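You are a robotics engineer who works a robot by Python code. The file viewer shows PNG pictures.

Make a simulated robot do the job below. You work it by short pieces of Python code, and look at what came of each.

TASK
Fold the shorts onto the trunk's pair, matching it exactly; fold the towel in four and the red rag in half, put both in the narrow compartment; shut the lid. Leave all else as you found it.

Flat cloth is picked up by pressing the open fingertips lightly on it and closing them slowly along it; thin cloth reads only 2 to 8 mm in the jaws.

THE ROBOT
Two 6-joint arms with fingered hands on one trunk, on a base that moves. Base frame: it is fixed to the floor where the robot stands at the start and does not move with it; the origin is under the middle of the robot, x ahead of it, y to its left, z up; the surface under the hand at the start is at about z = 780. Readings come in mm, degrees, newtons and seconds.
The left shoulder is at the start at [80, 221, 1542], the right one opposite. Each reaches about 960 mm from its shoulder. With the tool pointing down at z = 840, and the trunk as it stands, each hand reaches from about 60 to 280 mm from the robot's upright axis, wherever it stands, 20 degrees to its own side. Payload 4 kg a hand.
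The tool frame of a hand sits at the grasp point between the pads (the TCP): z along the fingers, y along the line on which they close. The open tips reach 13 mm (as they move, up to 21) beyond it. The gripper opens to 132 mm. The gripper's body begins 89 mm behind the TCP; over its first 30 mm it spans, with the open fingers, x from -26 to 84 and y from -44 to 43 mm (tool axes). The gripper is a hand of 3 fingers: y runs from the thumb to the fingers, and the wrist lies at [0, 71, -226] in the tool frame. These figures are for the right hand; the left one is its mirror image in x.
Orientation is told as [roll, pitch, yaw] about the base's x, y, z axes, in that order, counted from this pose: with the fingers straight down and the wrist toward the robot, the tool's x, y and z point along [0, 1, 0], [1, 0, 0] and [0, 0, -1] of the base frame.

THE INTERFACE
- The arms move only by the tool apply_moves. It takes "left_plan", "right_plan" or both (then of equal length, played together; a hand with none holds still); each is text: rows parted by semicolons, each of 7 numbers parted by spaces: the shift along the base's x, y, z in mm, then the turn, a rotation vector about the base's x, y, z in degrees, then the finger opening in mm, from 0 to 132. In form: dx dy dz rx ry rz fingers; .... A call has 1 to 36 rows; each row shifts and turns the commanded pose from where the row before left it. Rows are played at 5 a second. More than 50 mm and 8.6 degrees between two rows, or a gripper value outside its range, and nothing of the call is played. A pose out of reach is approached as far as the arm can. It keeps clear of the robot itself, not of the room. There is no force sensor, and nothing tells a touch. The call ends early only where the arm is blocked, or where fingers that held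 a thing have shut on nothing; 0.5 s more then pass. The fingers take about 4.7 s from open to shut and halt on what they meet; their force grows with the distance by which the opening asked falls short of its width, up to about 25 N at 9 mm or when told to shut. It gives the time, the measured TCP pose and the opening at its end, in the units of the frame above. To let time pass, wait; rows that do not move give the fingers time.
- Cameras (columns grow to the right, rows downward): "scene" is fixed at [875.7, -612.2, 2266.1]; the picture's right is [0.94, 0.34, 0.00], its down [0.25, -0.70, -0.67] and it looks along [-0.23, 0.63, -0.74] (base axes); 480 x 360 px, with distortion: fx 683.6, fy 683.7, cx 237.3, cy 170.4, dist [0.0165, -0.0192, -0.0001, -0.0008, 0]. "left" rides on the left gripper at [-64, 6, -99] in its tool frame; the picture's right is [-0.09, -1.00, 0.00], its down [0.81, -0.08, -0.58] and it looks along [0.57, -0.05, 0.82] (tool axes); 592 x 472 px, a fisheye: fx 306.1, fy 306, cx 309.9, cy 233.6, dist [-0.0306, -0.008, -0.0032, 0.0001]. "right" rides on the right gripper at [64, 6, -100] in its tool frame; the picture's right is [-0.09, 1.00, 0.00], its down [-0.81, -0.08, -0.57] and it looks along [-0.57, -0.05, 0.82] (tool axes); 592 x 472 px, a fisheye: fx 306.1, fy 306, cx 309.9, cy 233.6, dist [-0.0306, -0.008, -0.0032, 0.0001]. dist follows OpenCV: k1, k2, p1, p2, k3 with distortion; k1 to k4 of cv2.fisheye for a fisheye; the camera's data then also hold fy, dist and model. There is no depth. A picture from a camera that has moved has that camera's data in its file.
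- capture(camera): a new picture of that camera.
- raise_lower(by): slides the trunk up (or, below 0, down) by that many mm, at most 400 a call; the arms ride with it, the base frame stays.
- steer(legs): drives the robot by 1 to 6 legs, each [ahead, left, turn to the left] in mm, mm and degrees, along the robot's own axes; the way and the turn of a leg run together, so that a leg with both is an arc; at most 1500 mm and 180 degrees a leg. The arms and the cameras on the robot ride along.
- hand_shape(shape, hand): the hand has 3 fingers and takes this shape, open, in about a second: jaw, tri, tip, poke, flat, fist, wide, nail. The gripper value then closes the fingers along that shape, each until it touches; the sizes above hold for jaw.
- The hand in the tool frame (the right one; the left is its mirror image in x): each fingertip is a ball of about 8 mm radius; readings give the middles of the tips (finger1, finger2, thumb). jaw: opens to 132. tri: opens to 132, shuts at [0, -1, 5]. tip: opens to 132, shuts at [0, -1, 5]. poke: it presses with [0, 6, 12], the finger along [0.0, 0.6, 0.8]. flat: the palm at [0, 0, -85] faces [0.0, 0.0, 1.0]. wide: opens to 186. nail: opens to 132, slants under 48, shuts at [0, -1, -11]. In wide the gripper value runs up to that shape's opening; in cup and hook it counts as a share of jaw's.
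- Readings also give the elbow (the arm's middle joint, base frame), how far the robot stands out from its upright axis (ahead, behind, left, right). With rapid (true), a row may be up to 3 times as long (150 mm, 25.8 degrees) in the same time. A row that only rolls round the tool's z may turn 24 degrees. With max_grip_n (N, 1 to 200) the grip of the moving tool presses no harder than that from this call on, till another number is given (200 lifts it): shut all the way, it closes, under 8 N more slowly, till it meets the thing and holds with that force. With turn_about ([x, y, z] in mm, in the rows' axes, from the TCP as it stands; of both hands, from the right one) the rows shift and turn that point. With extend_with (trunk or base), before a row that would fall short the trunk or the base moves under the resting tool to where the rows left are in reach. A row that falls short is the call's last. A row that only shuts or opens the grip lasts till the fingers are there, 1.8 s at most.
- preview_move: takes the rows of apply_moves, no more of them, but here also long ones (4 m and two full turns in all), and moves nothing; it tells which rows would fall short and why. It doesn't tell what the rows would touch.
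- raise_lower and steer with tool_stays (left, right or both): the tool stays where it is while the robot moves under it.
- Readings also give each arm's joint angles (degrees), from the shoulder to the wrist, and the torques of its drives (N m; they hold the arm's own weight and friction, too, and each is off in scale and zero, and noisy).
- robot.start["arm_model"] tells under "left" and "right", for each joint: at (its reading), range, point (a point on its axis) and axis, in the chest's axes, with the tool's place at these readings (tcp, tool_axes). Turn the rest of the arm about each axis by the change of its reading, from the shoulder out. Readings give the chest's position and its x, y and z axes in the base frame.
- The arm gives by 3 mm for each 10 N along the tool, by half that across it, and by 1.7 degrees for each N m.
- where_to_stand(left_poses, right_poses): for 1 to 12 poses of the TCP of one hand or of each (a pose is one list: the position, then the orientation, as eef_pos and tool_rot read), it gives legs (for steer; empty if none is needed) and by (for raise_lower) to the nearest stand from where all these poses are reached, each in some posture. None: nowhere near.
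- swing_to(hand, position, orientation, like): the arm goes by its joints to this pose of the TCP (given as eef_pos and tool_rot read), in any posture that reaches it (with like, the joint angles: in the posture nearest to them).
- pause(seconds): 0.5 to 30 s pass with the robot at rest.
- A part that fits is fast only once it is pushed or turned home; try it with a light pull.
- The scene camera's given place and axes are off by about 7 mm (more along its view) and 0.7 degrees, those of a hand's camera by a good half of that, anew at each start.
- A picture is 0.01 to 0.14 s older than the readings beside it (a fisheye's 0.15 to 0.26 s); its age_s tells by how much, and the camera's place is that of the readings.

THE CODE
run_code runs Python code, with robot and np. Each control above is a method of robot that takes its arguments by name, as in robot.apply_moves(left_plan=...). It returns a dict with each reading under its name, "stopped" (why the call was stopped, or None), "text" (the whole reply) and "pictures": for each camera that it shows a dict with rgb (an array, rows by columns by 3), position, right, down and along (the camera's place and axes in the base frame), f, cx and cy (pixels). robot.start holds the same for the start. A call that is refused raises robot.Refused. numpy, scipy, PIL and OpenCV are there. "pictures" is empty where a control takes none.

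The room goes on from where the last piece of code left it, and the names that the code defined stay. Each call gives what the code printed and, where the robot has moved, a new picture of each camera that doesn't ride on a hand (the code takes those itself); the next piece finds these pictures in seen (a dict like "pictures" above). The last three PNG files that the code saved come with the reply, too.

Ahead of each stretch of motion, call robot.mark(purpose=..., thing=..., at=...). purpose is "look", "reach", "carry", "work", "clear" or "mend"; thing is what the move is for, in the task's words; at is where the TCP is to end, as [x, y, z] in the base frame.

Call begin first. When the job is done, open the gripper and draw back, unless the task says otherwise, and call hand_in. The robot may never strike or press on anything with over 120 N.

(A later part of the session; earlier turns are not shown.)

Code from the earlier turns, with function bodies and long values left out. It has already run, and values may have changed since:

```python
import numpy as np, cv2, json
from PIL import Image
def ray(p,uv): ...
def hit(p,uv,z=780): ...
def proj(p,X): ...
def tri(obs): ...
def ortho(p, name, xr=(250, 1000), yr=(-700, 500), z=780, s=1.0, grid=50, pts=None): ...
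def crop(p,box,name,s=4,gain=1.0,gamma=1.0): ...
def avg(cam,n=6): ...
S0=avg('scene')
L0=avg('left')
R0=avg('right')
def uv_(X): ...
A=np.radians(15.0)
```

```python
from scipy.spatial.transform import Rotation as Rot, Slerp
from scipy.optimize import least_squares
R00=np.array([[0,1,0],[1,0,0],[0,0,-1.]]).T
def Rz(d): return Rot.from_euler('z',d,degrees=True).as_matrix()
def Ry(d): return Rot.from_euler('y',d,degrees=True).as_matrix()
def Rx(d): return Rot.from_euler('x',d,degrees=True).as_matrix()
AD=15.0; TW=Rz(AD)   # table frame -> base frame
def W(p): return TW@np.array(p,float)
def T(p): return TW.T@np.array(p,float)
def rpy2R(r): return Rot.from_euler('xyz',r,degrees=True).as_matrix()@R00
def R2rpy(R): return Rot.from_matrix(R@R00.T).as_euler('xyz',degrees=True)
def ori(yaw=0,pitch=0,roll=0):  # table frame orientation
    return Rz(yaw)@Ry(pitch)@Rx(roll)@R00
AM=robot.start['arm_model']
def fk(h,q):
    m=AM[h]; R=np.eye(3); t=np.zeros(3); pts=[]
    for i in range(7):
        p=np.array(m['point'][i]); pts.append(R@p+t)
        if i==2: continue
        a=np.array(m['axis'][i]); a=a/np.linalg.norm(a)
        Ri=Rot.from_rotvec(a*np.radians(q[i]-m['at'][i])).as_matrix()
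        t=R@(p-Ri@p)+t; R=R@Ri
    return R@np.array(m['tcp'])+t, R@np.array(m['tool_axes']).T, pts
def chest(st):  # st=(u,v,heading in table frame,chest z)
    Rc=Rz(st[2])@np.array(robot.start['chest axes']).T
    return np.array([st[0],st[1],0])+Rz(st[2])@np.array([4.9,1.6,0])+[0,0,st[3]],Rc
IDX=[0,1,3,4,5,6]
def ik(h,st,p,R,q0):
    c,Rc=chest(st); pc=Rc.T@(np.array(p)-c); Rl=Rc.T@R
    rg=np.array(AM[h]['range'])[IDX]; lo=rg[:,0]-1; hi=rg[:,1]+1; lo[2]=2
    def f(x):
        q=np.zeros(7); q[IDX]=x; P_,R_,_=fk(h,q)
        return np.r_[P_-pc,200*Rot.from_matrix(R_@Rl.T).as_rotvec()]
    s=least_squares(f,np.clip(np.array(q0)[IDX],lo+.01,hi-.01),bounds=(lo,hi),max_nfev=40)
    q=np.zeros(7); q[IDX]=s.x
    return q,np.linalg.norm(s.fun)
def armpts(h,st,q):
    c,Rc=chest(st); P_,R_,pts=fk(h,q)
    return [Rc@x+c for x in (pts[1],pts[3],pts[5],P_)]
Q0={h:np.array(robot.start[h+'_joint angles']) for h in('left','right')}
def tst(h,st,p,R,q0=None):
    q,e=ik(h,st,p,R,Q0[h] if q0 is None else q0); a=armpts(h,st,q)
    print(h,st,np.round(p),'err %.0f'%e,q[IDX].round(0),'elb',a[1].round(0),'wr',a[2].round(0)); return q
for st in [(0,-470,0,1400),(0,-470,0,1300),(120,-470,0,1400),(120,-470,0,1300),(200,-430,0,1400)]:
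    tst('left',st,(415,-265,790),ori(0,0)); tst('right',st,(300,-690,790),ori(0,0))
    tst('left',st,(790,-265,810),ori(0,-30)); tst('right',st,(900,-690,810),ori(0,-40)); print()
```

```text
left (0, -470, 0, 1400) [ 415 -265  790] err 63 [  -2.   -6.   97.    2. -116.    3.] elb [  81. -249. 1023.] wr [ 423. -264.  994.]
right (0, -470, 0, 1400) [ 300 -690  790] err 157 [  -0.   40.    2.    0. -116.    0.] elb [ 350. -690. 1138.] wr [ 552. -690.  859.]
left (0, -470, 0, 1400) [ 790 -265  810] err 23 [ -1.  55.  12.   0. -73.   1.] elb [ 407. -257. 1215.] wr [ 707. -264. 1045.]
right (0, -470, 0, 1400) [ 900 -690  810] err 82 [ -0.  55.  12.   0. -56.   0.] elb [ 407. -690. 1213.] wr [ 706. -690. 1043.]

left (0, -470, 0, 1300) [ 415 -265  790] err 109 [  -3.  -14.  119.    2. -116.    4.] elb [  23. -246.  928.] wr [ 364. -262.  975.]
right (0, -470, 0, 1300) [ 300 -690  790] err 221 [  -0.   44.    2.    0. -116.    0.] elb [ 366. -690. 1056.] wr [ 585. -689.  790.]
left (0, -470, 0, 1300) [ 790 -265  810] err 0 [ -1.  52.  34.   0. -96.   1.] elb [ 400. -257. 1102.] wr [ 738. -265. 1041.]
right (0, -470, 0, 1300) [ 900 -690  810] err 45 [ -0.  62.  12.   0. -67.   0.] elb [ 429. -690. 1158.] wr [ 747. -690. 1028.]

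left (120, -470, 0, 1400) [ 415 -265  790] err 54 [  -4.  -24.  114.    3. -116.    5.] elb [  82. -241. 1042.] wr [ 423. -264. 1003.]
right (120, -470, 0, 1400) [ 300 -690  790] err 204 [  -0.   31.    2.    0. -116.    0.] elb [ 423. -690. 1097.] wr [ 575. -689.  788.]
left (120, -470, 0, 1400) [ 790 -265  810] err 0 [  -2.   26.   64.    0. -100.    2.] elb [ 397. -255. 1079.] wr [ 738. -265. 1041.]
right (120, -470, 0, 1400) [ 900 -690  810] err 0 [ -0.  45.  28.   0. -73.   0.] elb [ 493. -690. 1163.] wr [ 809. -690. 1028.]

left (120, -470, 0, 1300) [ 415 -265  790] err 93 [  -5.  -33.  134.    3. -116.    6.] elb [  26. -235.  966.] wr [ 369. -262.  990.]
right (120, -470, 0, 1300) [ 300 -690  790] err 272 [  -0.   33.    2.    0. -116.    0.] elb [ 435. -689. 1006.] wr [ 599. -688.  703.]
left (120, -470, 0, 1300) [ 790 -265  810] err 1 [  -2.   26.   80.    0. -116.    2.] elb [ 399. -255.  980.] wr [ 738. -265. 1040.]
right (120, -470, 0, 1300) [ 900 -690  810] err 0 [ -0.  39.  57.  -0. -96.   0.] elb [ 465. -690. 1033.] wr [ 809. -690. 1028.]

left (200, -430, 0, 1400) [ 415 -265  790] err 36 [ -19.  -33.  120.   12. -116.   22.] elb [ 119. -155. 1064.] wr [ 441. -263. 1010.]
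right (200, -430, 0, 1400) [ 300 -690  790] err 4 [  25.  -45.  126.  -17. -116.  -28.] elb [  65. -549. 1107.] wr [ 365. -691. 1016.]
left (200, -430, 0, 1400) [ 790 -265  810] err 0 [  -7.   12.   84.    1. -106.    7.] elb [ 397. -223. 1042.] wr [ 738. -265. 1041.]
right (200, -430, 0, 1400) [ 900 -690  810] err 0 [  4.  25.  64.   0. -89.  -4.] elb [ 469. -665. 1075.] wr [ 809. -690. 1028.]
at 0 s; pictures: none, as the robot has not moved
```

```python
def _rot(a,d): return Rot.from_rotvec(np.array(a)/np.linalg.norm(a)*np.radians(d)).as_matrix()
GEO={}
for h in ('left','right'):
    q=np.array([0,0,0,0,0,0,0.]); P_,R_,pts=fk(h,q)
    # axes at zero
    ax=[]
    for i in range(7):
        if i==2: ax.append(None); continue
        q2=q.copy(); q2[i]=1; _,R2,_=fk(h,q2); v=Rot.from_matrix(R2@R_.T).as_rotvec(); ax.append(v/np.linalg.norm(v))
    GEO[h]=dict(P=P_,R=R_,pts=pts,ax=ax,w=R_.T@(pts[5]-P_))
    print(h,np.round(pts,1),[None if a is None else a.round(2) for a in ax],GEO[h]['w'].round(1))
def ika(h,st,p,R,allsol=False,ref=None):
    g=GEO[h]; c,Rc=chest(st); pc=Rc.T@(np.array(p,float)-c); Rl=Rc.T@R
    w=pc+Rl@g['w']; s=g['pts'][1]; d=w-s
    u0=g['pts'][3]-s; f0=g['pts'][5]-g['pts'][3]; a=np.hypot(u0[0],u0[2]); b=np.hypot(f0[0],f0[2])
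    au=np.degrees(np.arctan2(u0[0],-u0[2])); af=np.degrees(np.arctan2(f0[0],-f0[2]))
    yaw=np.degrees(np.arctan2(d[1],d[0])); r=np.hypot(d[0],d[1]); D=np.hypot(r,d[2])
    over=max(0,D-(a+b-2)); D=min(D,a+b-2)
    e=180-np.degrees(np.arccos((a*a+b*b-D*D)/(2*a*b))); al=np.degrees(np.arccos((a*a+D*D-b*b)/(2*a*D)))
    up=np.degrees(np.arctan2(r,-d[2]))-al
    q=np.zeros(7); q[0]=yaw*np.sign(g['ax'][0][2]); q[1]=up-au; q[3]=e-(af-au)
    R3=_rot(g['ax'][0],q[0])@_rot(g['ax'][1],q[1])@_rot(g['ax'][3],q[3])
    M=R3.T@Rl@g['R'].T
    z=g['ax'][4]; y=g['ax'][5]; y=y-z*(y@z); y/=np.linalg.norm(y); B=np.array([np.cross(y,z),y,z]).T
    E=Rot.from_matrix(B.T@M@B).as_euler('ZYZ',degrees=True); s7=np.sign(g['ax'][6]@z)
    wr=lambda x:(x+180)%360-180
    sols=[]
    for e_ in (E,[wr(E[0]+180),-E[1],wr(E[2]+180)]):
        qq=q.copy(); qq[4]=e_[0]; qq[5]=e_[1]; qq[6]=e_[2]*s7
        rg=np.array(AM[h]['range']); m=np.minimum(qq-rg[:,0],rg[:,1]-qq)[[0,1,4,5,6]].min()
        m=min(m,147-qq[3])
        sols.append((qq,m if over==0 else -over))
    if allsol: return sols
    return [x for x in sols if x[0][5]<=0][0]
st0=(0.5,-0.2,-15,1541.7)
for h in ('left','right'):
    print(ika(h,st0,T(robot.start[h+'_eef_pos']),TW.T@rpy2R(robot.start[h+'_tool_rot'])))
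def rmap(h,R,z=790,dv=0):
    s=221 if h=='left' else -221
    for cz in (1585,1500,1420,1340,1260):
        print(cz,' '.join('%4.0f'%ika(h,(0,0,0,cz),(u,s+dv,z),R)[1] for u in range(150,951,50)))
print('    ',' '.join('%4d'%u for u in range(150,951,50)))
for nm,R in [('y0',ori(0,0)),('y0p-15',ori(0,-15)),('y0p-30',ori(0,-30)),('y0p-45',ori(0,-45)),('y90',ori(90)),('y90 tilt20',Ry(-20)@ori(90)),('y160',ori(160))]:
    print(nm); rmap('right',R)
```

```text
left [[ 7.420e+01  2.194e+02  1.042e+02]
 [ 7.460e+01  2.195e+02  6.000e-01]
 [ 7.500e+01  2.195e+02 -1.119e+02]
 [ 1.138e+02  2.198e+02 -3.742e+02]
 [ 7.620e+01  2.199e+02 -4.838e+02]
 [ 7.710e+01  2.201e+02 -7.163e+02]
 [ 7.740e+01  2.202e+02 -7.863e+02]] [array([-0., -0.,  1.]), array([-0., -1., -0.]), None, array([-0., -1., -0.]), array([-0., -0.,  1.]), array([-0., -1., -0.]), array([-0., -0.,  1.])] [ 1.000e-01  7.060e+01 -2.256e+02]
right [[ 7.420e+01 -2.223e+02  1.038e+02]
 [ 7.460e+01 -2.222e+02  2.000e-01]
 [ 7.490e+01 -2.221e+02 -1.123e+02]
 [ 1.138e+02 -2.219e+02 -3.746e+02]
 [ 7.630e+01 -2.218e+02 -4.842e+02]
 [ 7.710e+01 -2.216e+02 -7.168e+02]
 [ 7.730e+01 -2.215e+02 -7.868e+02]] [array([ 0.,  0., -1.]), array([ 0., -1., -0.]), None, array([ 0., -1., -0.]), array([ 0.,  0., -1.]), array([ 0., -1., -0.]), array([ 0.,  0., -1.])] [  -0.    70.8 -225.6]
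(array([ 1.22352649e-01,  3.76837895e+01,  0.00000000e+00,  5.44115297e+01,
        5.00923559e-02, -1.03505014e+02, -1.73611589e-01]), np.float64(11.494986433188942))
(array([ -28.42509126,   47.31619786,    0.        ,   31.3975328 ,
         19.59130842, -113.94795468,   30.84652826]), np.float64(1.0520453202145035))
      150  200  250  300  350  400  450  500  550  600  650  700  750  800  850  900  950
y0
1585   17   15   13   13   14   17   -1  -33  -67 -102 -139 -177 -216 -256 -297 -339 -381
1500    4    1   -1   -3   -3   -2    0    6   -7  -45  -85 -125 -167 -209 -252 -295 -340
1420   -8  -12  -14  -16  -17  -16  -14  -11   -6    6  -39  -82 -125 -170 -214 -260 -306
1340  -20  -25  -28  -30  -30  -29  -28  -25  -21  -14    1  -45  -90 -136 -183 -230 -277
1260  -35  -39  -42  -44  -44  -43  -41  -38  -33  -28  -19  -14  -62 -109 -157 -205 -253
y0p-15
1585   32   31   28   27   26   26   28   34  -18  -52  -87 -124 -162 -201 -241 -282 -324
1500   23   18   15   12   11   10   11   13   17   26  -30  -70 -110 -152 -194 -237 -281
1420   12    7    2   -1   -3   -3   -3   -2    1    6   14  -24  -67 -111 -155 -200 -246
1340    1   -6  -11  -14  -16  -17  -16  -15  -12   -9   -3    7  -30  -76 -122 -169 -216
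1260  -13  -20  -26  -29  -31  -31  -30  -28  -25  -21  -16   -8   -1  -48  -96 -144 -192
y0p-30
1585   26   31   37   43   43   42   42   44   49  -15  -48  -82 -119 -156 -195 -235 -276
1500   17   23   30   31   29   27   26   26   28   32   39  -25  -64 -104 -145 -187 -230
1420   10   18   24   19   16   14   13   13   14   16   20   28  -18  -60 -103 -148 -192
1340    5    9   11    6    3    0   -1   -1    0    3    6   12   20  -22  -68 -114 -160
1260   -7   -5   -3   -9  -12  -14  -15  -14  -13  -10   -6   -1    6   18  -39  -86 -134
y0p-45
1585  -73   27   33   38   45   51   58   61   64   71  -26  -58  -92 -127 -164 -202 -241
1500  -73   18   24   31   37   44   46   45   45   47   51   61  -33  -71 -110 -151 -192
1420  -73   11   18   25   32   35   32   31   31   32   34   39   46  -23  -64 -107 -150
1340  -73    5   12   14   18   22   19   18   18   19   21   24   29   38  -25  -69 -115
1260  -73   -3   -2    1    5    7    5    4    4    6    8   11   16   23   35  -38  -85
y90
1585   29   33   35   36   37   39   42   47  -23  -56  -90 -126 -164 -202 -242 -282 -324
1500   18   22   24   25   25   26   28   30   34   42  -33  -71 -111 -152 -194 -236 -280
1420    8   12   14   15   15   16   17   19   21   25   32  -25  -67 -110 -154 -199 -243
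1340   -2    2    4    4    5    6    7    9   11   14   19   27  -29  -74 -120 -166 -213
1260  -13   -9   -7   -6   -6   -4   -3   -1    2    5    9   15   27  -45  -92 -140 -188
y90 tilt20
1585   13   33   39   44   49   50   52   55   58  -17  -48  -81 -116 -152 -190 -228 -268
1500   10   22   31   37   39   40   41   43   45   48   53  -21  -59  -98 -138 -179 -220
1420   -0   13   23   28   30   31   32   33   34   36   40   45  -10  -52  -94 -137 -181
1340  -11    4   14   17   20   21   22   23   24   27   29   33   39  -11  -56 -101 -146
1260  -23   -6    1    4    9   11   12   13   15   17   20   24   28   36  -24  -71 -118
y160
1585   27   31   36   42   46   43   41   42   47  -10  -42  -76 -112 -149 -187 -226 -267
1500   18   23   29   36   33   30   29   28   28   29   34  -17  -56  -95 -136 -178 -220
1420   11   17   24   29   26   24   22   21   21   22   23   25   -8  -50  -93 -137 -181
1340    6    9   11   15   19   19   18   17   17   17   18   19   21  -11  -57 -102 -148
1260   -6   -5   -2    2    7   13   14   13   13   13   14   15   17   20  -27  -74 -122
at 0 s; pictures: none, as the robot has not moved
```

```python
from scipy.interpolate import PchipInterpolator, CubicHermiteSpline
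LAST=dict(robot.start)
def pose(h,r=None):
    r=r or LAST
    return T(r[h+'_eef_pos']),TW.T@rpy2R(r[h+'_tool_rot'])
def stand(r=None):
    r=r or LAST; x,y,hd=r['robot x, y, heading']; p=T([x,y,0])
    return (round(p[0],1),round(p[1],1),round(hd-AD,1),r['chest position'][2])
CMD={h:[*pose(h),132.0] for h in('left','right')}
def sync(hs=('left','right')):
    for h in hs: CMD[h][0],CMD[h][1]=pose(h)
def rpyT(R): return Rot.from_matrix(R@R00.T).as_euler('xyz',degrees=True).round(1)
def rep(r=None):
    r=r or LAST
    print('t',r['time'],'stopped',r['stopped'],'stand',stand(r))
    for h in('left','right'):
        p,R=pose(h,r); ft=np.array(r[h+'_fingertips'])@R.T+p
        print(' ',h,p.round(1),rpyT(R),'dev',(p-CMD[h][0]).round(1),'grip',r[h+'_grip_width'],'tipz',(ft[:,2]-8).round(1),'q',np.array(r[h+'_joint angles'])[IDX].round(0),'tq',np.array(r[h+'_joint torques'])[IDX].round(1))
def interp(ts,Y,n):
    Y=np.array(Y,float); ts=np.array(ts,float)
    d=PchipInterpolator(ts,Y).derivative()(ts); d[0]=0; d[-1]=0
    return CubicHermiteSpline(ts,Y,d)(np.minimum(np.arange(n+1),ts[-1]))
def keys(h,K,n):
    p0,R0_,g0=CMD[h]; ts=[0];Ps=[p0];Rs=[R0_];G=[g0]
    for k in K:
        t,p,R,g=(list(k)+[None]*3)[:4]
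        ts.append(t); Ps.append(Ps[-1] if p is None else np.array(p,float)); Rs.append(Rs[-1] if R is None else R); G.append(G[-1] if g is None else g)
    P_=interp(ts,Ps,n); G_=np.interp(np.arange(n+1),ts,G)
    qs=[Rot.from_matrix(R).as_quat() for R in Rs]
    for i in range(1,len(qs)):
        if qs[i]@qs[i-1]<0: qs[i]=-qs[i]
    rel=[(Rot.from_matrix(R)*Rot.from_matrix(Rs[0]).inv()).as_rotvec() for R in Rs]
    RV=interp(ts,rel,n); R_=[Rot.from_rotvec(v).as_matrix()@Rs[0] for v in RV]
    return P_,R_,G_
def rows(P_,R_,G_):
    out=[];mx=[0,0]
    for i in range(1,len(P_)):
        d=W(P_[i]-P_[i-1]); rv=W(Rot.from_matrix(R_[i]@R_[i-1].T).as_rotvec(degrees=True))
        mx=[max(mx[0],np.linalg.norm(d)),max(mx[1],np.linalg.norm(rv))]
        out.append(' '.join('%.3f'%x for x in [*d,*rv])+' %.1f'%np.clip(G_[i],0,186))
    return out,np.round(mx,1)
def mv(L=None,R=None,go=True,st=None,quiet=False,**kw):
    global LAST
    Ks={h:K for h,K in(('left',L),('right',R)) if K}
    n=max(K[-1][0] for K in Ks.values()); tr={h:keys(h,K,n) for h,K in Ks.items()}
    plans={}; st=st or stand()
    for h,t in tr.items():
        rw,mx=rows(*t); plans[h+'_plan']='; '.join(rw)
        if not quiet or not go:
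            ms=[ika(h,st,p,R_)[1] for p,R_ in zip(t[0],t[1])]
            print(h,'rows',n,'max step',mx,'min margin %.0f at %d'%(min(ms),np.argmin(ms)),'end q',ika(h,st,t[0][-1],t[1][-1])[0][IDX].round(0))
    if not go:
        if st==stand(): print(robot.preview_move(**plans)['text'][:900])
        return tr
    r=robot.apply_moves(**plans,**kw); LAST=r
    for h,t in tr.items(): CMD[h]=[t[0][-1],t[1][-1],t[2][-1]]
    rep()
    if r['stopped']: print(r['text'][:700])
    return r
def mark(purpose,thing,at): robot.mark(purpose=purpose,thing=thing,at=[round(float(x),1) for x in W(at)])
def tcam(p):
    q=dict(p)
    for k in('position','right','down','along'): q[k]=T(p[k])
    return q
def cap(c,name=None,n=3,s=2,gain=1.0,gamma=1.0):
    p=tcam(avg(c,n))
    if name: crop(p,(0,0,p['rgb'].shape[1],p['rgb'].shape[0]),name,s=s,gain=gain,gamma=gamma)
    return p
S0t,L0t,R0t=tcam(S0),tcam(L0),tcam(R0)
# column
for a,b in [((20,316),(58,127)),((10,336),(67,147))]:
    d1=ray(S0,a)[0][:2]; d2=ray(R0,b)[0][:2]; t=np.linalg.solve(np.c_[d1,-d2],R0['position'][:2]-S0['position'][:2]); print('column edge',S0['position'][:2]+t[0]*d1)
print({h:(CMD[h][0].round(0),rpyT(CMD[h][1])) for h in CMD})
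tr=mv(L=[(18,(530,30,1030),ori(0,-15))],R=[(9,(360,-170,960),ori(-8,-15)),(18,(175,-270,870),ori(0,-30))],go=False)
```

```text
column edge [-60.18861465 124.93532141]
column edge [-56.00998627  63.18921599]
{'left': (array([ 761.,   26., 1011.]), array([ -0.1, -28.6, -15. ])), 'right': (array([563., -69., 986.]), array([ -0.1,   0.1, -15.1]))}
left rows 18 max step [19.2  1.7] min margin -19 at 18 end q [  -7.   10.  101.   13. -134.   29.]
right rows 18 max step [33.7  2.5] min margin -13 at 6 end q [  4. -40. 114.  -3. -84. -18.]
left hand would fall short: row 7, 8, 9, 10, 11, 12, 13, 14, 15, 16, 17 (row 7: joint 5 at its end (1 is at the shoulder); short by 10.0 mm and 1.0 degrees; no clear posture reaches the last pose from here; it does with the base 450.0 mm ahead and 0.0 to the left; it does with the tool turned by [8.0, -29.0, 0.0] degrees about the base axes; with extend_with the robot looks for a place from which the rows are in reach)
right hand would fall short: row 1, 2, 3, 4, 5, 6, 7, 8, 9, 10, 11, 12, 13, 14, 15, 16, 17 (row 1: joint 5 at its end (1 is at the shoulder); short by 5.0 mm and 0.0 degrees; another posture of the arm reaches the last pose; with extend_with the robot looks for a place from which the rows are in reach)
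left fingertips at the last pose, as now bent (base frame): [[576.0, 172.0, 1046.0], [570.0, 196.0, 1046.0], [434.0, 147.0, 1008.0]]
right fingertips at the last pose, as no
at 0 s; pictures: scene
```

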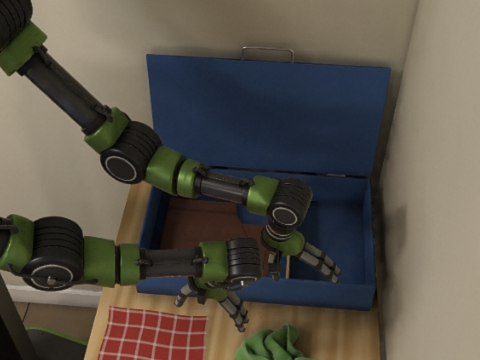

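```python
Lk=[(18,(545,20,1005),ori(0,-35))]
Rk=[(7,(470,-130,950),ori(-10,-20)),(18,(175,-270,870),ori(0,-30))]
tr=mv(L=Lk,R=Rk,go=False)
ok=all(ika(h,stand(),p,R)[1]>-0.5 for h in tr for p,R in zip(tr[h][0],tr[h][1]))
print(ok)
if ok:
    mark('look','table legs and the trunk\'s pair, on the way to the shorts',(175,-270,870))
    mv(L=Lk,R=Rk)
    L1=cap('left','l.png',gain=1.4,gamma=0.85); R1=cap('right','r.png',gain=1.2,gamma=0.8); S1=cap('scene')
    crop(S1,(120,150,400,330),'c1.png',s=5,gain=1.5,gamma=0.8)
```

```text
left rows 18 max step [17.9  1.4] min margin 3 at 12 end q [ -12.    1.  106.    2. -111.   28.]
right rows 18 max step [41.4  4. ] min margin -4 at 4 end q [  4. -40. 114.  -3. -84. -18.]
right hand would fall short: row 1, 2, 3, 4, 5, 6, 7, 8, 9, 10, 11, 12, 13, 14, 15, 16, 17, 18 (row 1: joint 5 at its end (1 is at the shoulder); short by 3.0 mm and 1.0 degrees; another posture of the arm reaches the last pose; with extend_with the robot looks for a place from which the rows are in reach)
left fingertips at the last pose, as now bent (base frame): [[584.0, 164.0, 1045.0], [578.0, 188.0, 1045.0], [463.0, 144.0, 960.0]]
right fingertips at the last pose, as now bent (base frame): [[298.0, -188.0, 904.0], [305.0, -211.0, 904.0], [177.0, -233.0, 830.0]]
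False
at 0 s; pictures: scene
```

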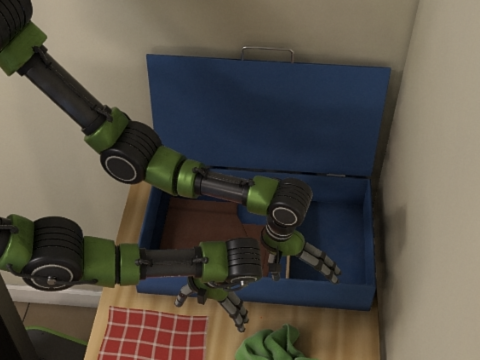

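```python
Rk=[(4,(540,-82,975),ori(-13,-14)),(10,(370,-170,925),ori(-7,-28)),(18,(175,-270,870),ori(0,-30))]
tr=mv(L=Lk,R=Rk,go=False)
ok=all(ika(h,stand(),p,R)[1]>0 for h in tr for p,R in zip(tr[h][0],tr[h][1]))
print(ok)
if ok:
    mark('look','table legs and the trunk\'s pair, on the way to the shorts',(175,-270,870))
    mv(L=Lk,R=Rk)
    L1=cap('left','l.png',gain=1.4,gamma=0.85); R1=cap('right','r.png',gain=1.2,gamma=0.8); S1=cap('scene')
    crop(S1,(120,150,400,330),'c1.png',s=5,gain=1.5,gamma=0.8)
```

```text
left rows 18 max step [17.9  1.4] min margin 3 at 12 end q [ -12.    1.  106.    2. -111.   28.]
right rows 18 max step [40.   4.7] min margin -1 at 2 end q [  4. -40. 114.  -3. -84. -18.]
right hand would fall short: row 2, 3, 4, 5, 6, 7, 8, 9, 10, 11, 12, 13, 14, 15, 16, 17, 18 (row 2: joint 5 at its end (1 is at the shoulder); short by 6.0 mm and 4.0 degrees; another posture of the arm reaches the last pose; with extend_with the robot looks for a place from which the rows are in reach)
left fingertips at the last pose, as now bent (base frame): [[584.0, 164.0, 1045.0], [578.0, 188.0, 1045.0], [463.0, 144.0, 960.0]]
right fingertips at the last pose, as now bent (base frame): [[298.0, -188.0, 904.0], [304.0, -211.0, 904.0], [176.0, -233.0, 830.0]]
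False
at 0 s; pictures: scene
```

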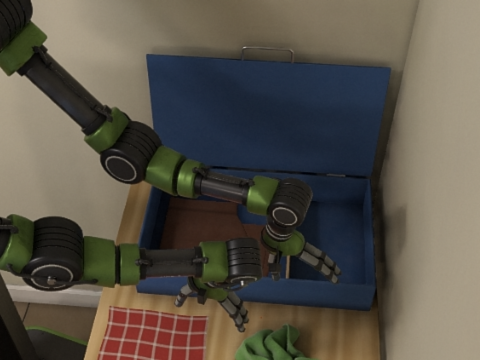

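```python
def fkT(h,q,st=None):
    st=st or stand(); c,Rc=chest(st); P_,R_,_=fk(h,q); return Rc@P_+c,Rc@R_
def jkeys(h,p,R,n,g=None,t0=0,start=None,st=None):
    st=st or stand(); p0,R0_=(CMD[h][0],CMD[h][1]) if start is None else start
    qa=ika(h,st,p0,R0_)[0]; qb=ika(h,st,p,R)[0]; K=[]
    ea=p0-fkT(h,qa,st)[0]; eb=np.array(p)-fkT(h,qb,st)[0]
    for i in range(1,n+1):
        s=i/n; s=s*s*(3-2*s); P_,R_=fkT(h,qa+(qb-qa)*s,st)
        K.append((t0+i,P_+ea*(1-s)+eb*s,R_,None if g is None else CMD[h][2]+(g-CMD[h][2])*i/n))
    K[-1]=(t0+n,np.array(p,float),R,g)
    return K
def okprev(L=None,R=None):
    Ks={h:K for h,K in(('left',L),('right',R)) if K}; n=max(K[-1][0] for K in Ks.values())
    t=robot.preview_move(**{h+'_plan':'; '.join(rows(*keys(h,K,n))[0]) for h,K in Ks.items()})['text']
    if 'short' in t: print(t[:700])
    return 'short' not in t
Rk=jkeys('right',(175,-270,870),ori(0,-30),18)
print([k[1].round(0).tolist() for k in Rk[::3]])
if okprev(Lk,Rk):
    mark('look','table legs and the trunk\'s pair, on the way to the shorts',(175,-270,870))
    mv(L=Lk,R=Rk)
    L1=cap('left','l.png',gain=1.4,gamma=0.85); R1=cap('right','r.png',gain=1.2,gamma=0.8); S1=cap('scene')
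    crop(S1,(120,150,400,330),'c1.png',s=5,gain=1.5,gamma=0.8)
```

```text
[[562.0, -73.0, 981.0], [542.0, -117.0, 925.0], [478.0, -187.0, 850.0], [370.0, -246.0, 812.0], [259.0, -270.0, 825.0], [189.0, -271.0, 860.0]]
left rows 18 max step [17.9  1.4] min margin 3 at 12 end q [ -12.    1.  106.    2. -111.   28.]
right rows 18 max step [43.9  3. ] min margin 1 at 0 end q [  4. -40. 114.  -3. -84. -18.]
t 5.3 stopped None stand (np.float64(0.4), np.float64(-0.3), -15.1, 1541.7)
  left [ 543.7   19.6 1006.3] [ -0.1 -34.9   0.1] dev [-1.3 -0.4  1.3] grip 132.0 tipz [1036.3 1036.   952.3] q [ -12.    0.  107.    3. -112.   28.] tq [-1.4  9.6  4.6 -0.1 -0.1 -0. ]
  right [ 173.2 -271.1  870.9] [  0.  -30.1  -0. ] dev [-1.8 -1.1  0.9] grip 131.3 tipz [895.4 896.2 822.3] q [  5. -40. 114.  -3. -84. -20.] tq [ 0.1 -1.6  6.6 -0.1  0.4  0.3]
at 5 s; pictures: scene, l.png, r.png, c1.png
```

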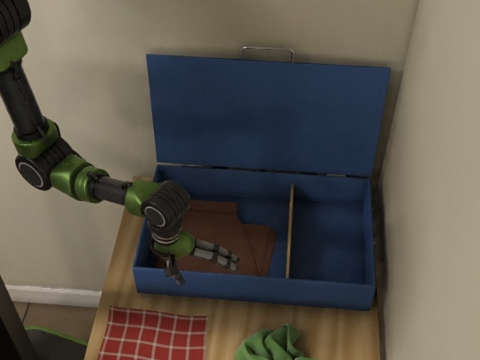

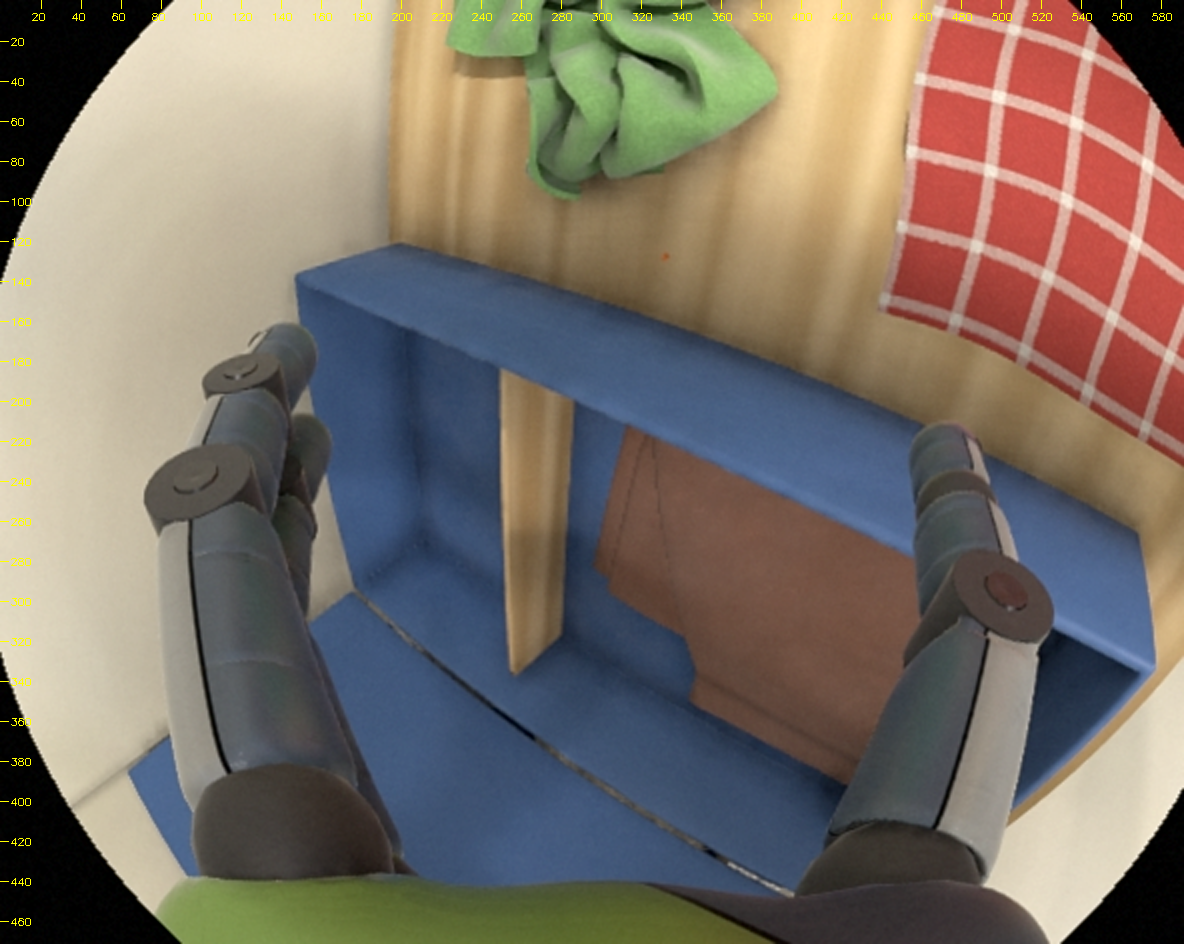

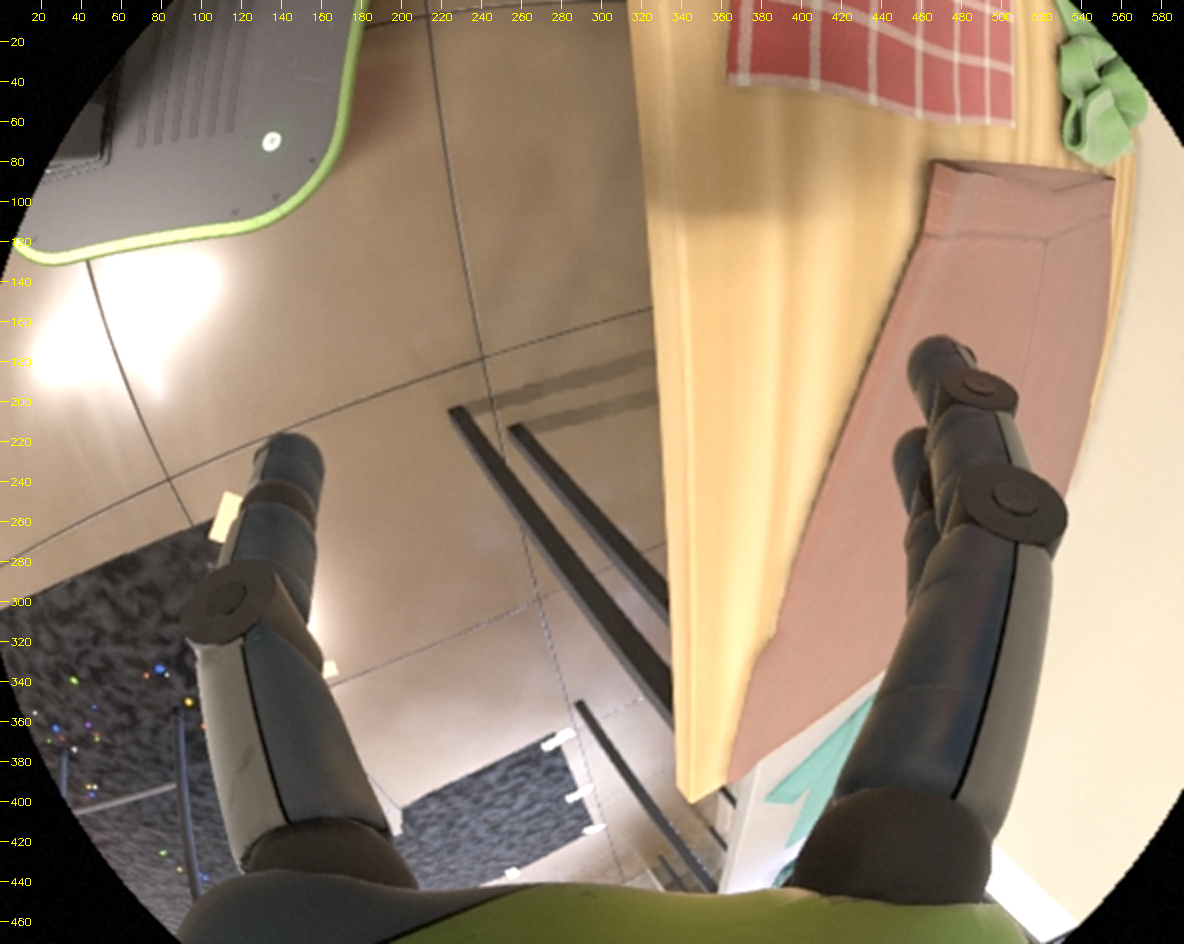

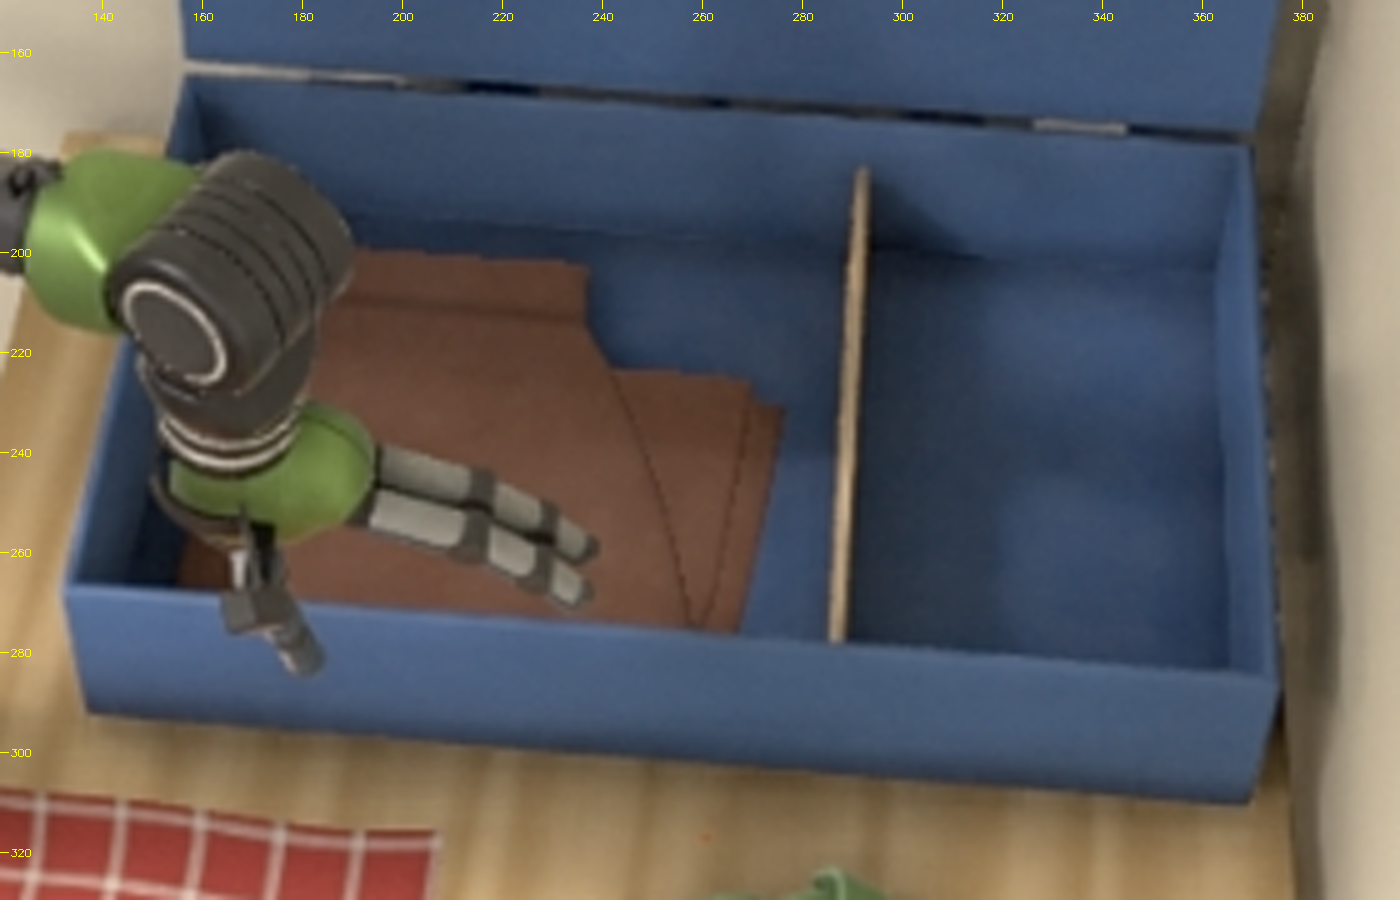

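```python
for k in Rk:
    th=k[1]+k[2]@np.array([0,-75,4]); 
    if th[2]<820: print(k[0],'thumb',th.round(0),'bottom',round(th[2]-8,1))
print('legs',hit(R1,[(228,205),(257,214),(289,352)],0).round(0))
for z in (130,180,250): print('base',z,hit(R1,[(180,5),(176,50),(165,85),(135,110),(60,127)],z).round(0).tolist())
ZT=778
a=ortho(R1,None,xr=(230,980),yr=(-780,-100),z=ZT+2,s=1.0); b=ortho(R0t,None,xr=(230,980),yr=(-780,-100),z=ZT+2,s=1.0)
Image.fromarray(np.hstack([a,b])).save('o1.png')
def g(p,gain=1.5,gamma=.8):
    q=dict(p); q['rgb']=(np.clip(p['rgb']/255*gain,0,1)**gamma*255).astype(np.uint8); return q
a=ortho(g(S1),None,xr=(330,760),yr=(60,450),z=797,s=1.8); b=ortho(g(L1),None,xr=(330,760),yr=(60,450),z=797,s=1.8)
Image.fromarray(np.hstack([a,b])).save('o2.png')
crop(L1,(270,190,470,410),'c1.png',s=5,gain=2.0,gamma=1.0)
```

```text
8 thumb [ 375. -193.  810.] bottom 801.6
9 thumb [ 339. -215.  793.] bottom 785.0
10 thumb [ 302. -232.  783.] bottom 774.8
11 thumb [ 263. -246.  779.] bottom 771.3
12 thumb [ 227. -256.  782.] bottom 773.6
13 thumb [ 194. -263.  789.] bottom 780.6
14 thumb [ 165. -267.  799.] bottom 790.6
15 thumb [ 143. -269.  810.] bottom 801.6
16 thumb [ 126. -270.  819.] bottom 811.5
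legs [[  296.  -697.     0.]
 [  394.  -774.     0.]
 [  386. -1691.     0.]]
base 130 [[248.0, -14.0, 130.0], [222.0, -143.0, 130.0], [177.0, -230.0, 130.0], [85.0, -269.0, 130.0], [-132.0, -228.0, 130.0]]
base 180 [[240.0, -26.0, 180.0], [216.0, -147.0, 180.0], [174.0, -229.0, 180.0], [88.0, -266.0, 180.0], [-116.0, -227.0, 180.0]]
base 250 [[230.0, -42.0, 250.0], [208.0, -152.0, 250.0], [170.0, -227.0, 250.0], [92.0, -260.0, 250.0], [-94.0, -225.0, 250.0]]
at 5 s; pictures: o1.png, o2.png, c1.png
```

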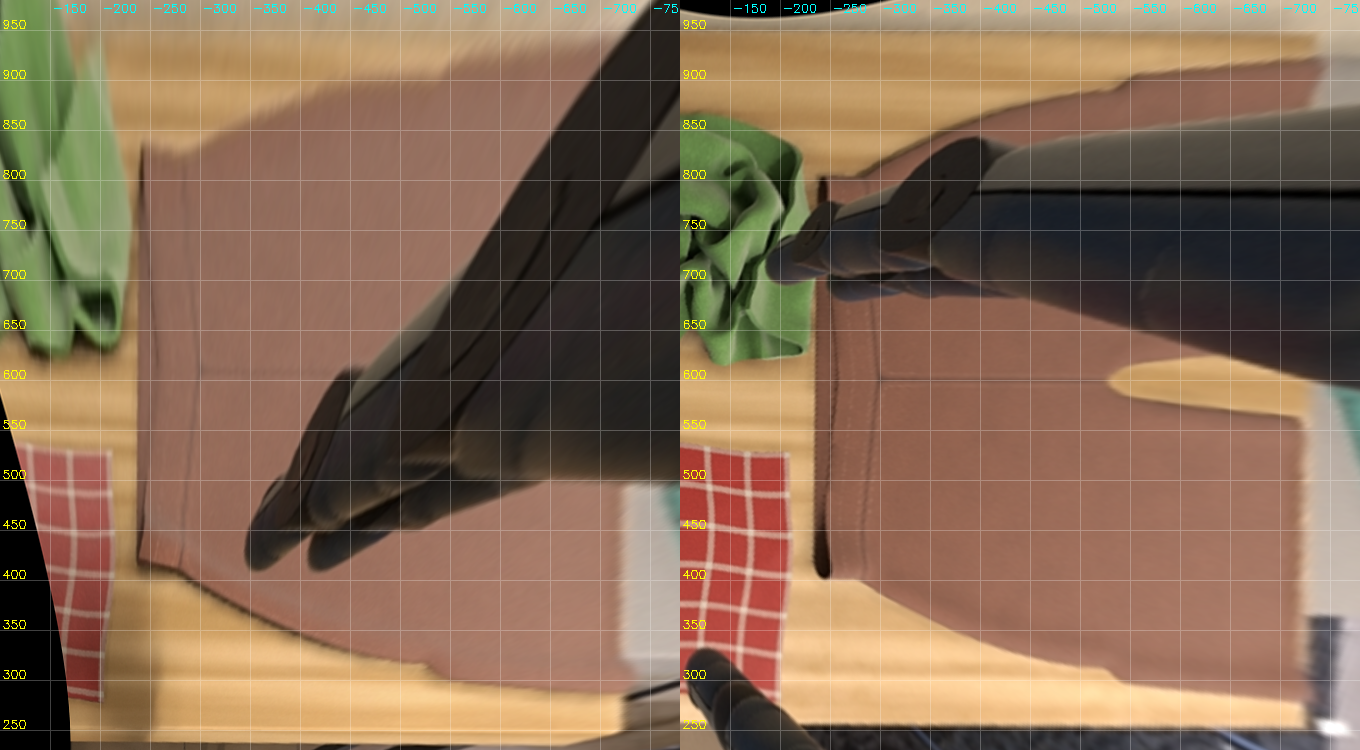

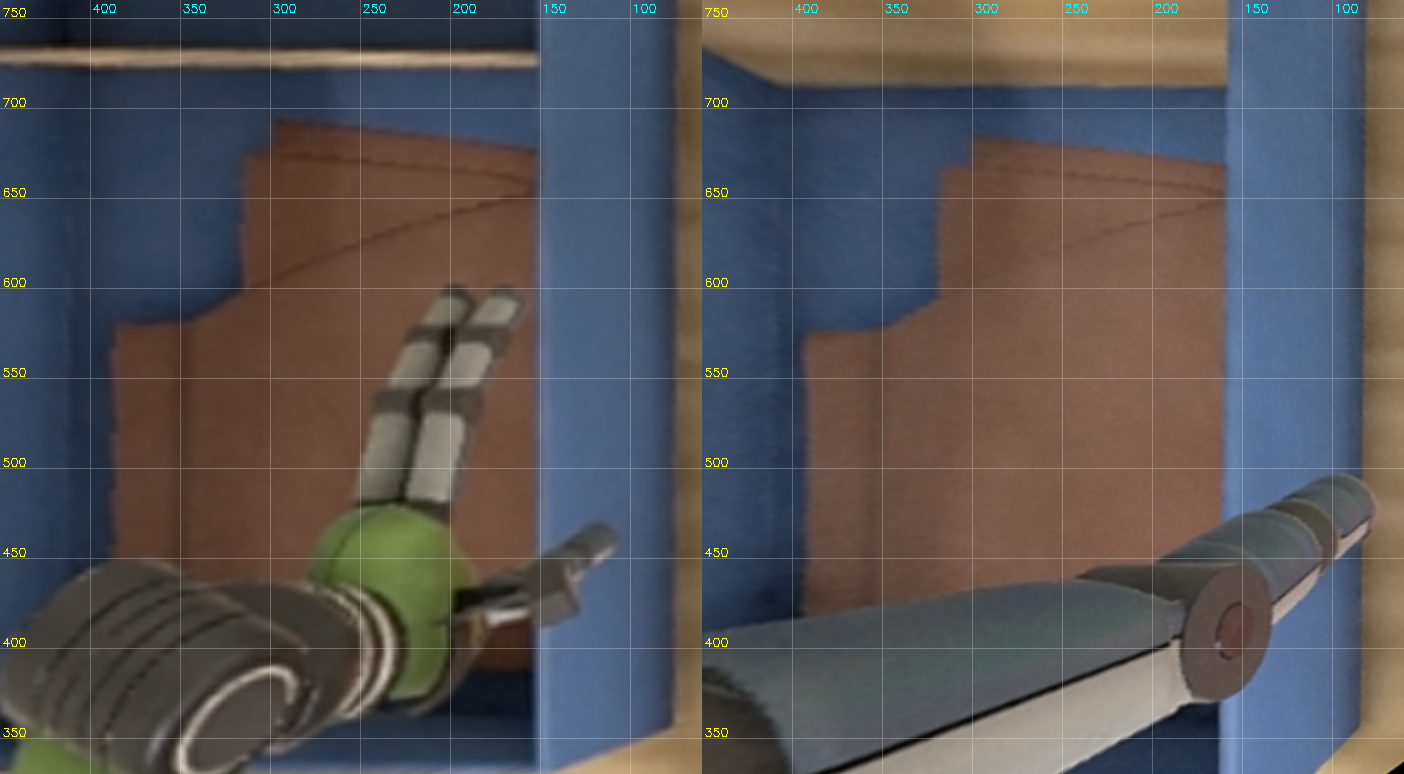

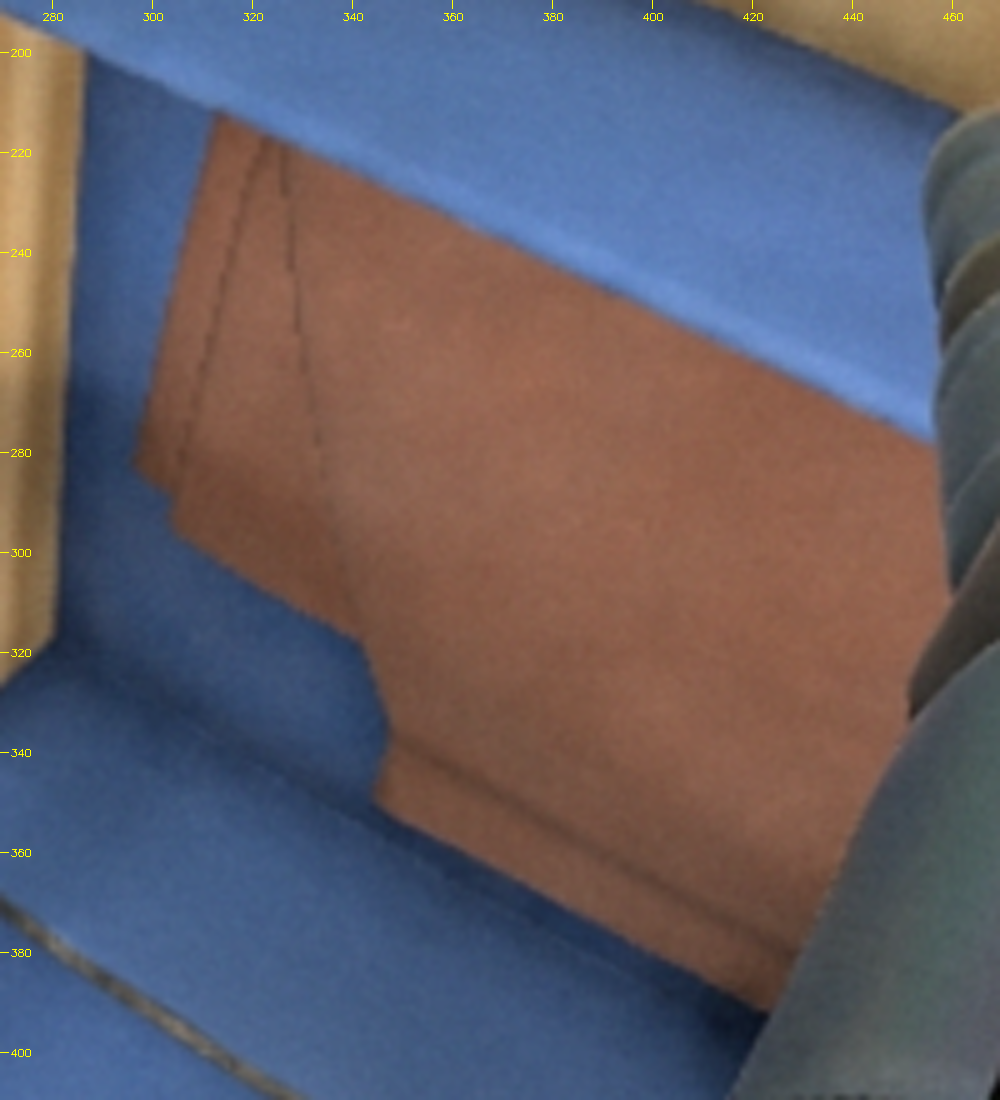

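```python
def tipz(g): # tip centre z in the tool frame (guess, refined later)
    y=8+g/2; return 13-(y-41)**2/136
def handpts(h,p,R,g):
    sx=1 if h=='right' else -1; y=8+g/2; z=tipz(g)
    L=[((12,y,z),8),((-12,y,z),8),((0,-y-1,z-1),8)]
    for f in (0.33,0.66):
        yy=y+(33-y)*f+6*np.sin(f*np.pi); zz=z+(-85-z)*f
        L+=[((12,yy,zz),11),((-12,yy,zz),11),((0,-yy,zz),11)]
    L+=[((0,20,-100),28),((0,-20,-100),28),((sx*64,6,-104),24),((0,20,-145),38),((0,45,-190),40),((0,71,-226),56)]
    return np.array([p+R@np.array(a) for a,_ in L]),np.array([r for _,r in L],float)
def body(h,st,p,R,g):
    q,m=ika(h,st,p,R); s,e,w,_=armpts(h,st,q); X,r=handpts(h,np.array(p,float),R,g)
    ex=[e+(w-e)*f for f in(0,.2,.4,.6,.8)]+[s+(e-s)*f for f in(.3,.55,.8)]
    return np.vstack([X,ex]),np.r_[r,64,48,40,32,42,55,42,48],q,m
def sdbox(X,lo,hi):
    d=np.maximum(np.array(lo)-X,X-np.array(hi)); return np.linalg.norm(np.maximum(d,0),axis=1)+np.minimum(d.max(1),0)
ENV={'table':((254,-727,752),(955,460,778)),'tfront':((350,88,778),(935,97,887)),'tnear':((349,88,778),(357,425,887)),'tfar':((925,88,778),(935,425,887)),
     'tback':((350,417,778),(935,427,890)),'div':((712,95,778),(724,420,875)),'wallb':((955,-2000,0),(1100,600,2500)),'walll':((-1000,490,0),(1100,600,2500))}
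LIDOPEN=True
def envd(X,r,skip=()):
    out={k:(sdbox(X,*b)-r).min() for k,b in ENV.items() if k not in skip}
    if LIDOPEN and 'lid' not in skip:
        a=np.radians(9); Y=X-[0,422,890]; Y=np.c_[Y[:,0],Y[:,1]*np.cos(a)-Y[:,2]*np.sin(a),Y[:,1]*np.sin(a)+Y[:,2]*np.cos(a)]
        out['lid']=(sdbox(Y,(350,0,0),(935,12,380))-r).min()
    return out
def cold(X,r,st):
    Y=(X-[st[0],st[1],0])@Rz(st[2]); return (sdbox(Y,(-220,-125,0),(-58,125,1800))-r).min()
def check(st,PL,PR,skip=()):
    a=body('left',st,*PL); b=body('right',st,*PR)
    d=(np.linalg.norm(a[0][:,None]-b[0][None],axis=2)-a[1][:,None]-b[1][None]).min()
    e={**{'L'+k:v for k,v in envd(a[0],a[1],skip).items()},**{'R'+k:v for k,v in envd(b[0],b[1],skip).items()}}
    k=min(e,key=e.get)
    return dict(mL=round(a[3]),mR=round(b[3]),arms=round(d),col=round(min(cold(a[0],a[1],st),cold(b[0],b[1],st))),env=(k,round(e[k])))
print('A grasp')
for st in [(70,-375,0,1540),(120,-375,0,1540),(180,-375,0,1540),(120,-375,0,1500)]:
    print(st,check(st,((420,-258,792),ori(0),45),((300,-695,792),ori(0),45),skip=('table',)))
print('A release / B pick')
for st in [(240,-375,0,1540),(240,-375,0,1500),(240,-375,0,1450),(240,-375,0,1400),(270,-375,0,1450)]:
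    print(st,check(st,((765,-258,815),ori(0,-20),10),((885,-695,815),ori(0,-35),10)),check(st,((625,-515,797),ori(90),45),((865,-515,797),ori(-90),45),skip=('table',)))
print('trunk')
import itertools
res=[]
for u,v,hd in itertools.product((120,180,240),(-200,-120,-40,40),(0,20,40)):
    if u-58*np.cos(np.radians(hd))+125*np.sin(np.radians(hd))>225: continue
    for cz in (1585,1500):
        st=(u,v,hd,cz); sc=[];bt=[]
        for (vv,zz,tl) in [(130,1195,(15,30,45,60)),(405,1095,(15,30,45,60)),(145,835,(0,10))]:
            best=(-1e3,)
            for tL in tl:
                for tR in (0,15):
                    if zz<900 and tR>0: continue
                    c=check(st,((413,vv,zz),Rx(tL)@ori(90),10),((653,vv,zz),Rx(tR)@ori(-90),10),skip=('tfront','tnear','div'))
                    s=min(c['mL']*2,c['mR']*2,c['arms']-10,c['col']-10,c['env'][1])
                    if s>best[0]: best=(s,tL,tR,c)
            sc.append(best[0]); bt.append(best[1:])
        res.append((min(sc),st,bt))
res.sort(key=lambda x:-x[0])
for r_ in res[:6]: print(r_)
```

```text
A grasp
(70, -375, 0, 1540) {'mL': 6, 'mR': 8, 'arms': 283, 'col': 39, 'env': ('Ltfront', 312)}
(120, -375, 0, 1540) {'mL': 6, 'mR': 11, 'arms': 272, 'col': -2, 'env': ('Ltfront', 312)}
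(180, -375, 0, 1540) {'mL': 8, 'mR': 18, 'arms': 245, 'col': -37, 'env': ('Ltnear', 309)}
(120, -375, 0, 1500) {'mL': -1, 'mR': 5, 'arms': 270, 'col': -17, 'env': ('Ltnear', 303)}
A release / B pick
(240, -375, 0, 1540) {'mL': 22, 'mR': 48, 'arms': 276, 'col': 141, 'env': ('Rtable', 16)} {'mL': 61, 'mR': -33, 'arms': 121, 'col': 123, 'env': ('Rwallb', 2)}
(240, -375, 0, 1500) {'mL': 14, 'mR': 36, 'arms': 276, 'col': 137, 'env': ('Rtable', 16)} {'mL': 55, 'mR': -6, 'arms': 109, 'col': 121, 'env': ('Rwallb', 2)}
(240, -375, 0, 1450) {'mL': 5, 'mR': 26, 'arms': 276, 'col': 135, 'env': ('Rtable', 16)} {'mL': 48, 'mR': 37, 'arms': 74, 'col': 119, 'env': ('Rwallb', 2)}
(240, -375, 0, 1400) {'mL': -3, 'mR': 17, 'arms': 276, 'col': 135, 'env': ('Rtable', 16)} {'mL': 43, 'mR': 29, 'arms': 54, 'col': 119, 'env': ('Rwallb', 2)}
(270, -375, 0, 1450) {'mL': 4, 'mR': 24, 'arms': 276, 'col': 128, 'env': ('Rtable', 16)} {'mL': 45, 'mR': 34, 'arms': 64, 'col': 116, 'env': ('Rwallb', 2)}
trunk
(-10, (180, 40, 0, 1585), [(15, 0, {'mL': -5, 'mR': 14, 'arms': 78, 'col': 98, 'env': ('Lwalll', 120)}), (60, 15, {'mL': 13, 'mR': 46, 'arms': 71, 'col': 52, 'env': ('Rlid', 25)}), (0, 0, {'mL': 39, 'mR': 67, 'arms': 121, 'col': 70, 'env': ('Ltable', 42)})])
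(-12, (120, 40, 40, 1585), [(15, 0, {'mL': -6, 'mR': 5, 'arms': 43, 'col': 115, 'env': ('Lwalll', 185)}), (60, 15, {'mL': 9, 'mR': 38, 'arms': 58, 'col': 115, 'env': ('Rlid', 25)}), (0, 0, {'mL': 45, 'mR': 56, 'arms': 121, 'col': 117, 'env': ('Ltable', 42)})])
(-12, (180, 40, 20, 1585), [(15, 0, {'mL': -6, 'mR': 10, 'arms': 78, 'col': 104, 'env': ('Lwalll', 155)}), (60, 15, {'mL': 9, 'mR': 36, 'arms': 77, 'col': 87, 'env': ('Rlid', 25)}), (0, 0, {'mL': 49, 'mR': 62, 'arms': 121, 'col': 93, 'env': ('Ltable', 42)})])
(-14, (120, 40, 20, 1585), [(15, 0, {'mL': -7, 'mR': 11, 'arms': 62, 'col': 117, 'env': ('Lwalll', 167)}), (60, 15, {'mL': 8, 'mR': 43, 'arms': 61, 'col': 87, 'env': ('Rlid', 25)}), (0, 0, {'mL': 47, 'mR': 62, 'arms': 121, 'col': 99, 'env': ('Ltable', 42)})])
(-14, (180, 40, 40, 1585), [(15, 0, {'mL': -7, 'mR': 6, 'arms': 61, 'col': 110, 'env': ('Lwalll', 182)}), (60, 15, {'mL': 9, 'mR': 32, 'arms': 78, 'col': 100, 'env': ('Rlid', 25)}), (0, 0, {'mL': 45, 'mR': 58, 'arms': 121, 'col': 103, 'env': ('Ltable', 42)})])
(-20, (180, -200, 40, 1585), [(60, 0, {'mL': -10, 'mR': 20, 'arms': 60, 'col': 106, 'env': ('Rwallb', 214)}), (60, 15, {'mL': 21, 'mR': 40, 'arms': 121, 'col': 124, 'env': ('Rlid', 25)}), (0, 0, {'mL': 22, 'mR': 58, 'arms': 121, 'col': 127, 'env': ('Ltable', 42)})])
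at 5 s; pictures: none, as the robot has not moved
```

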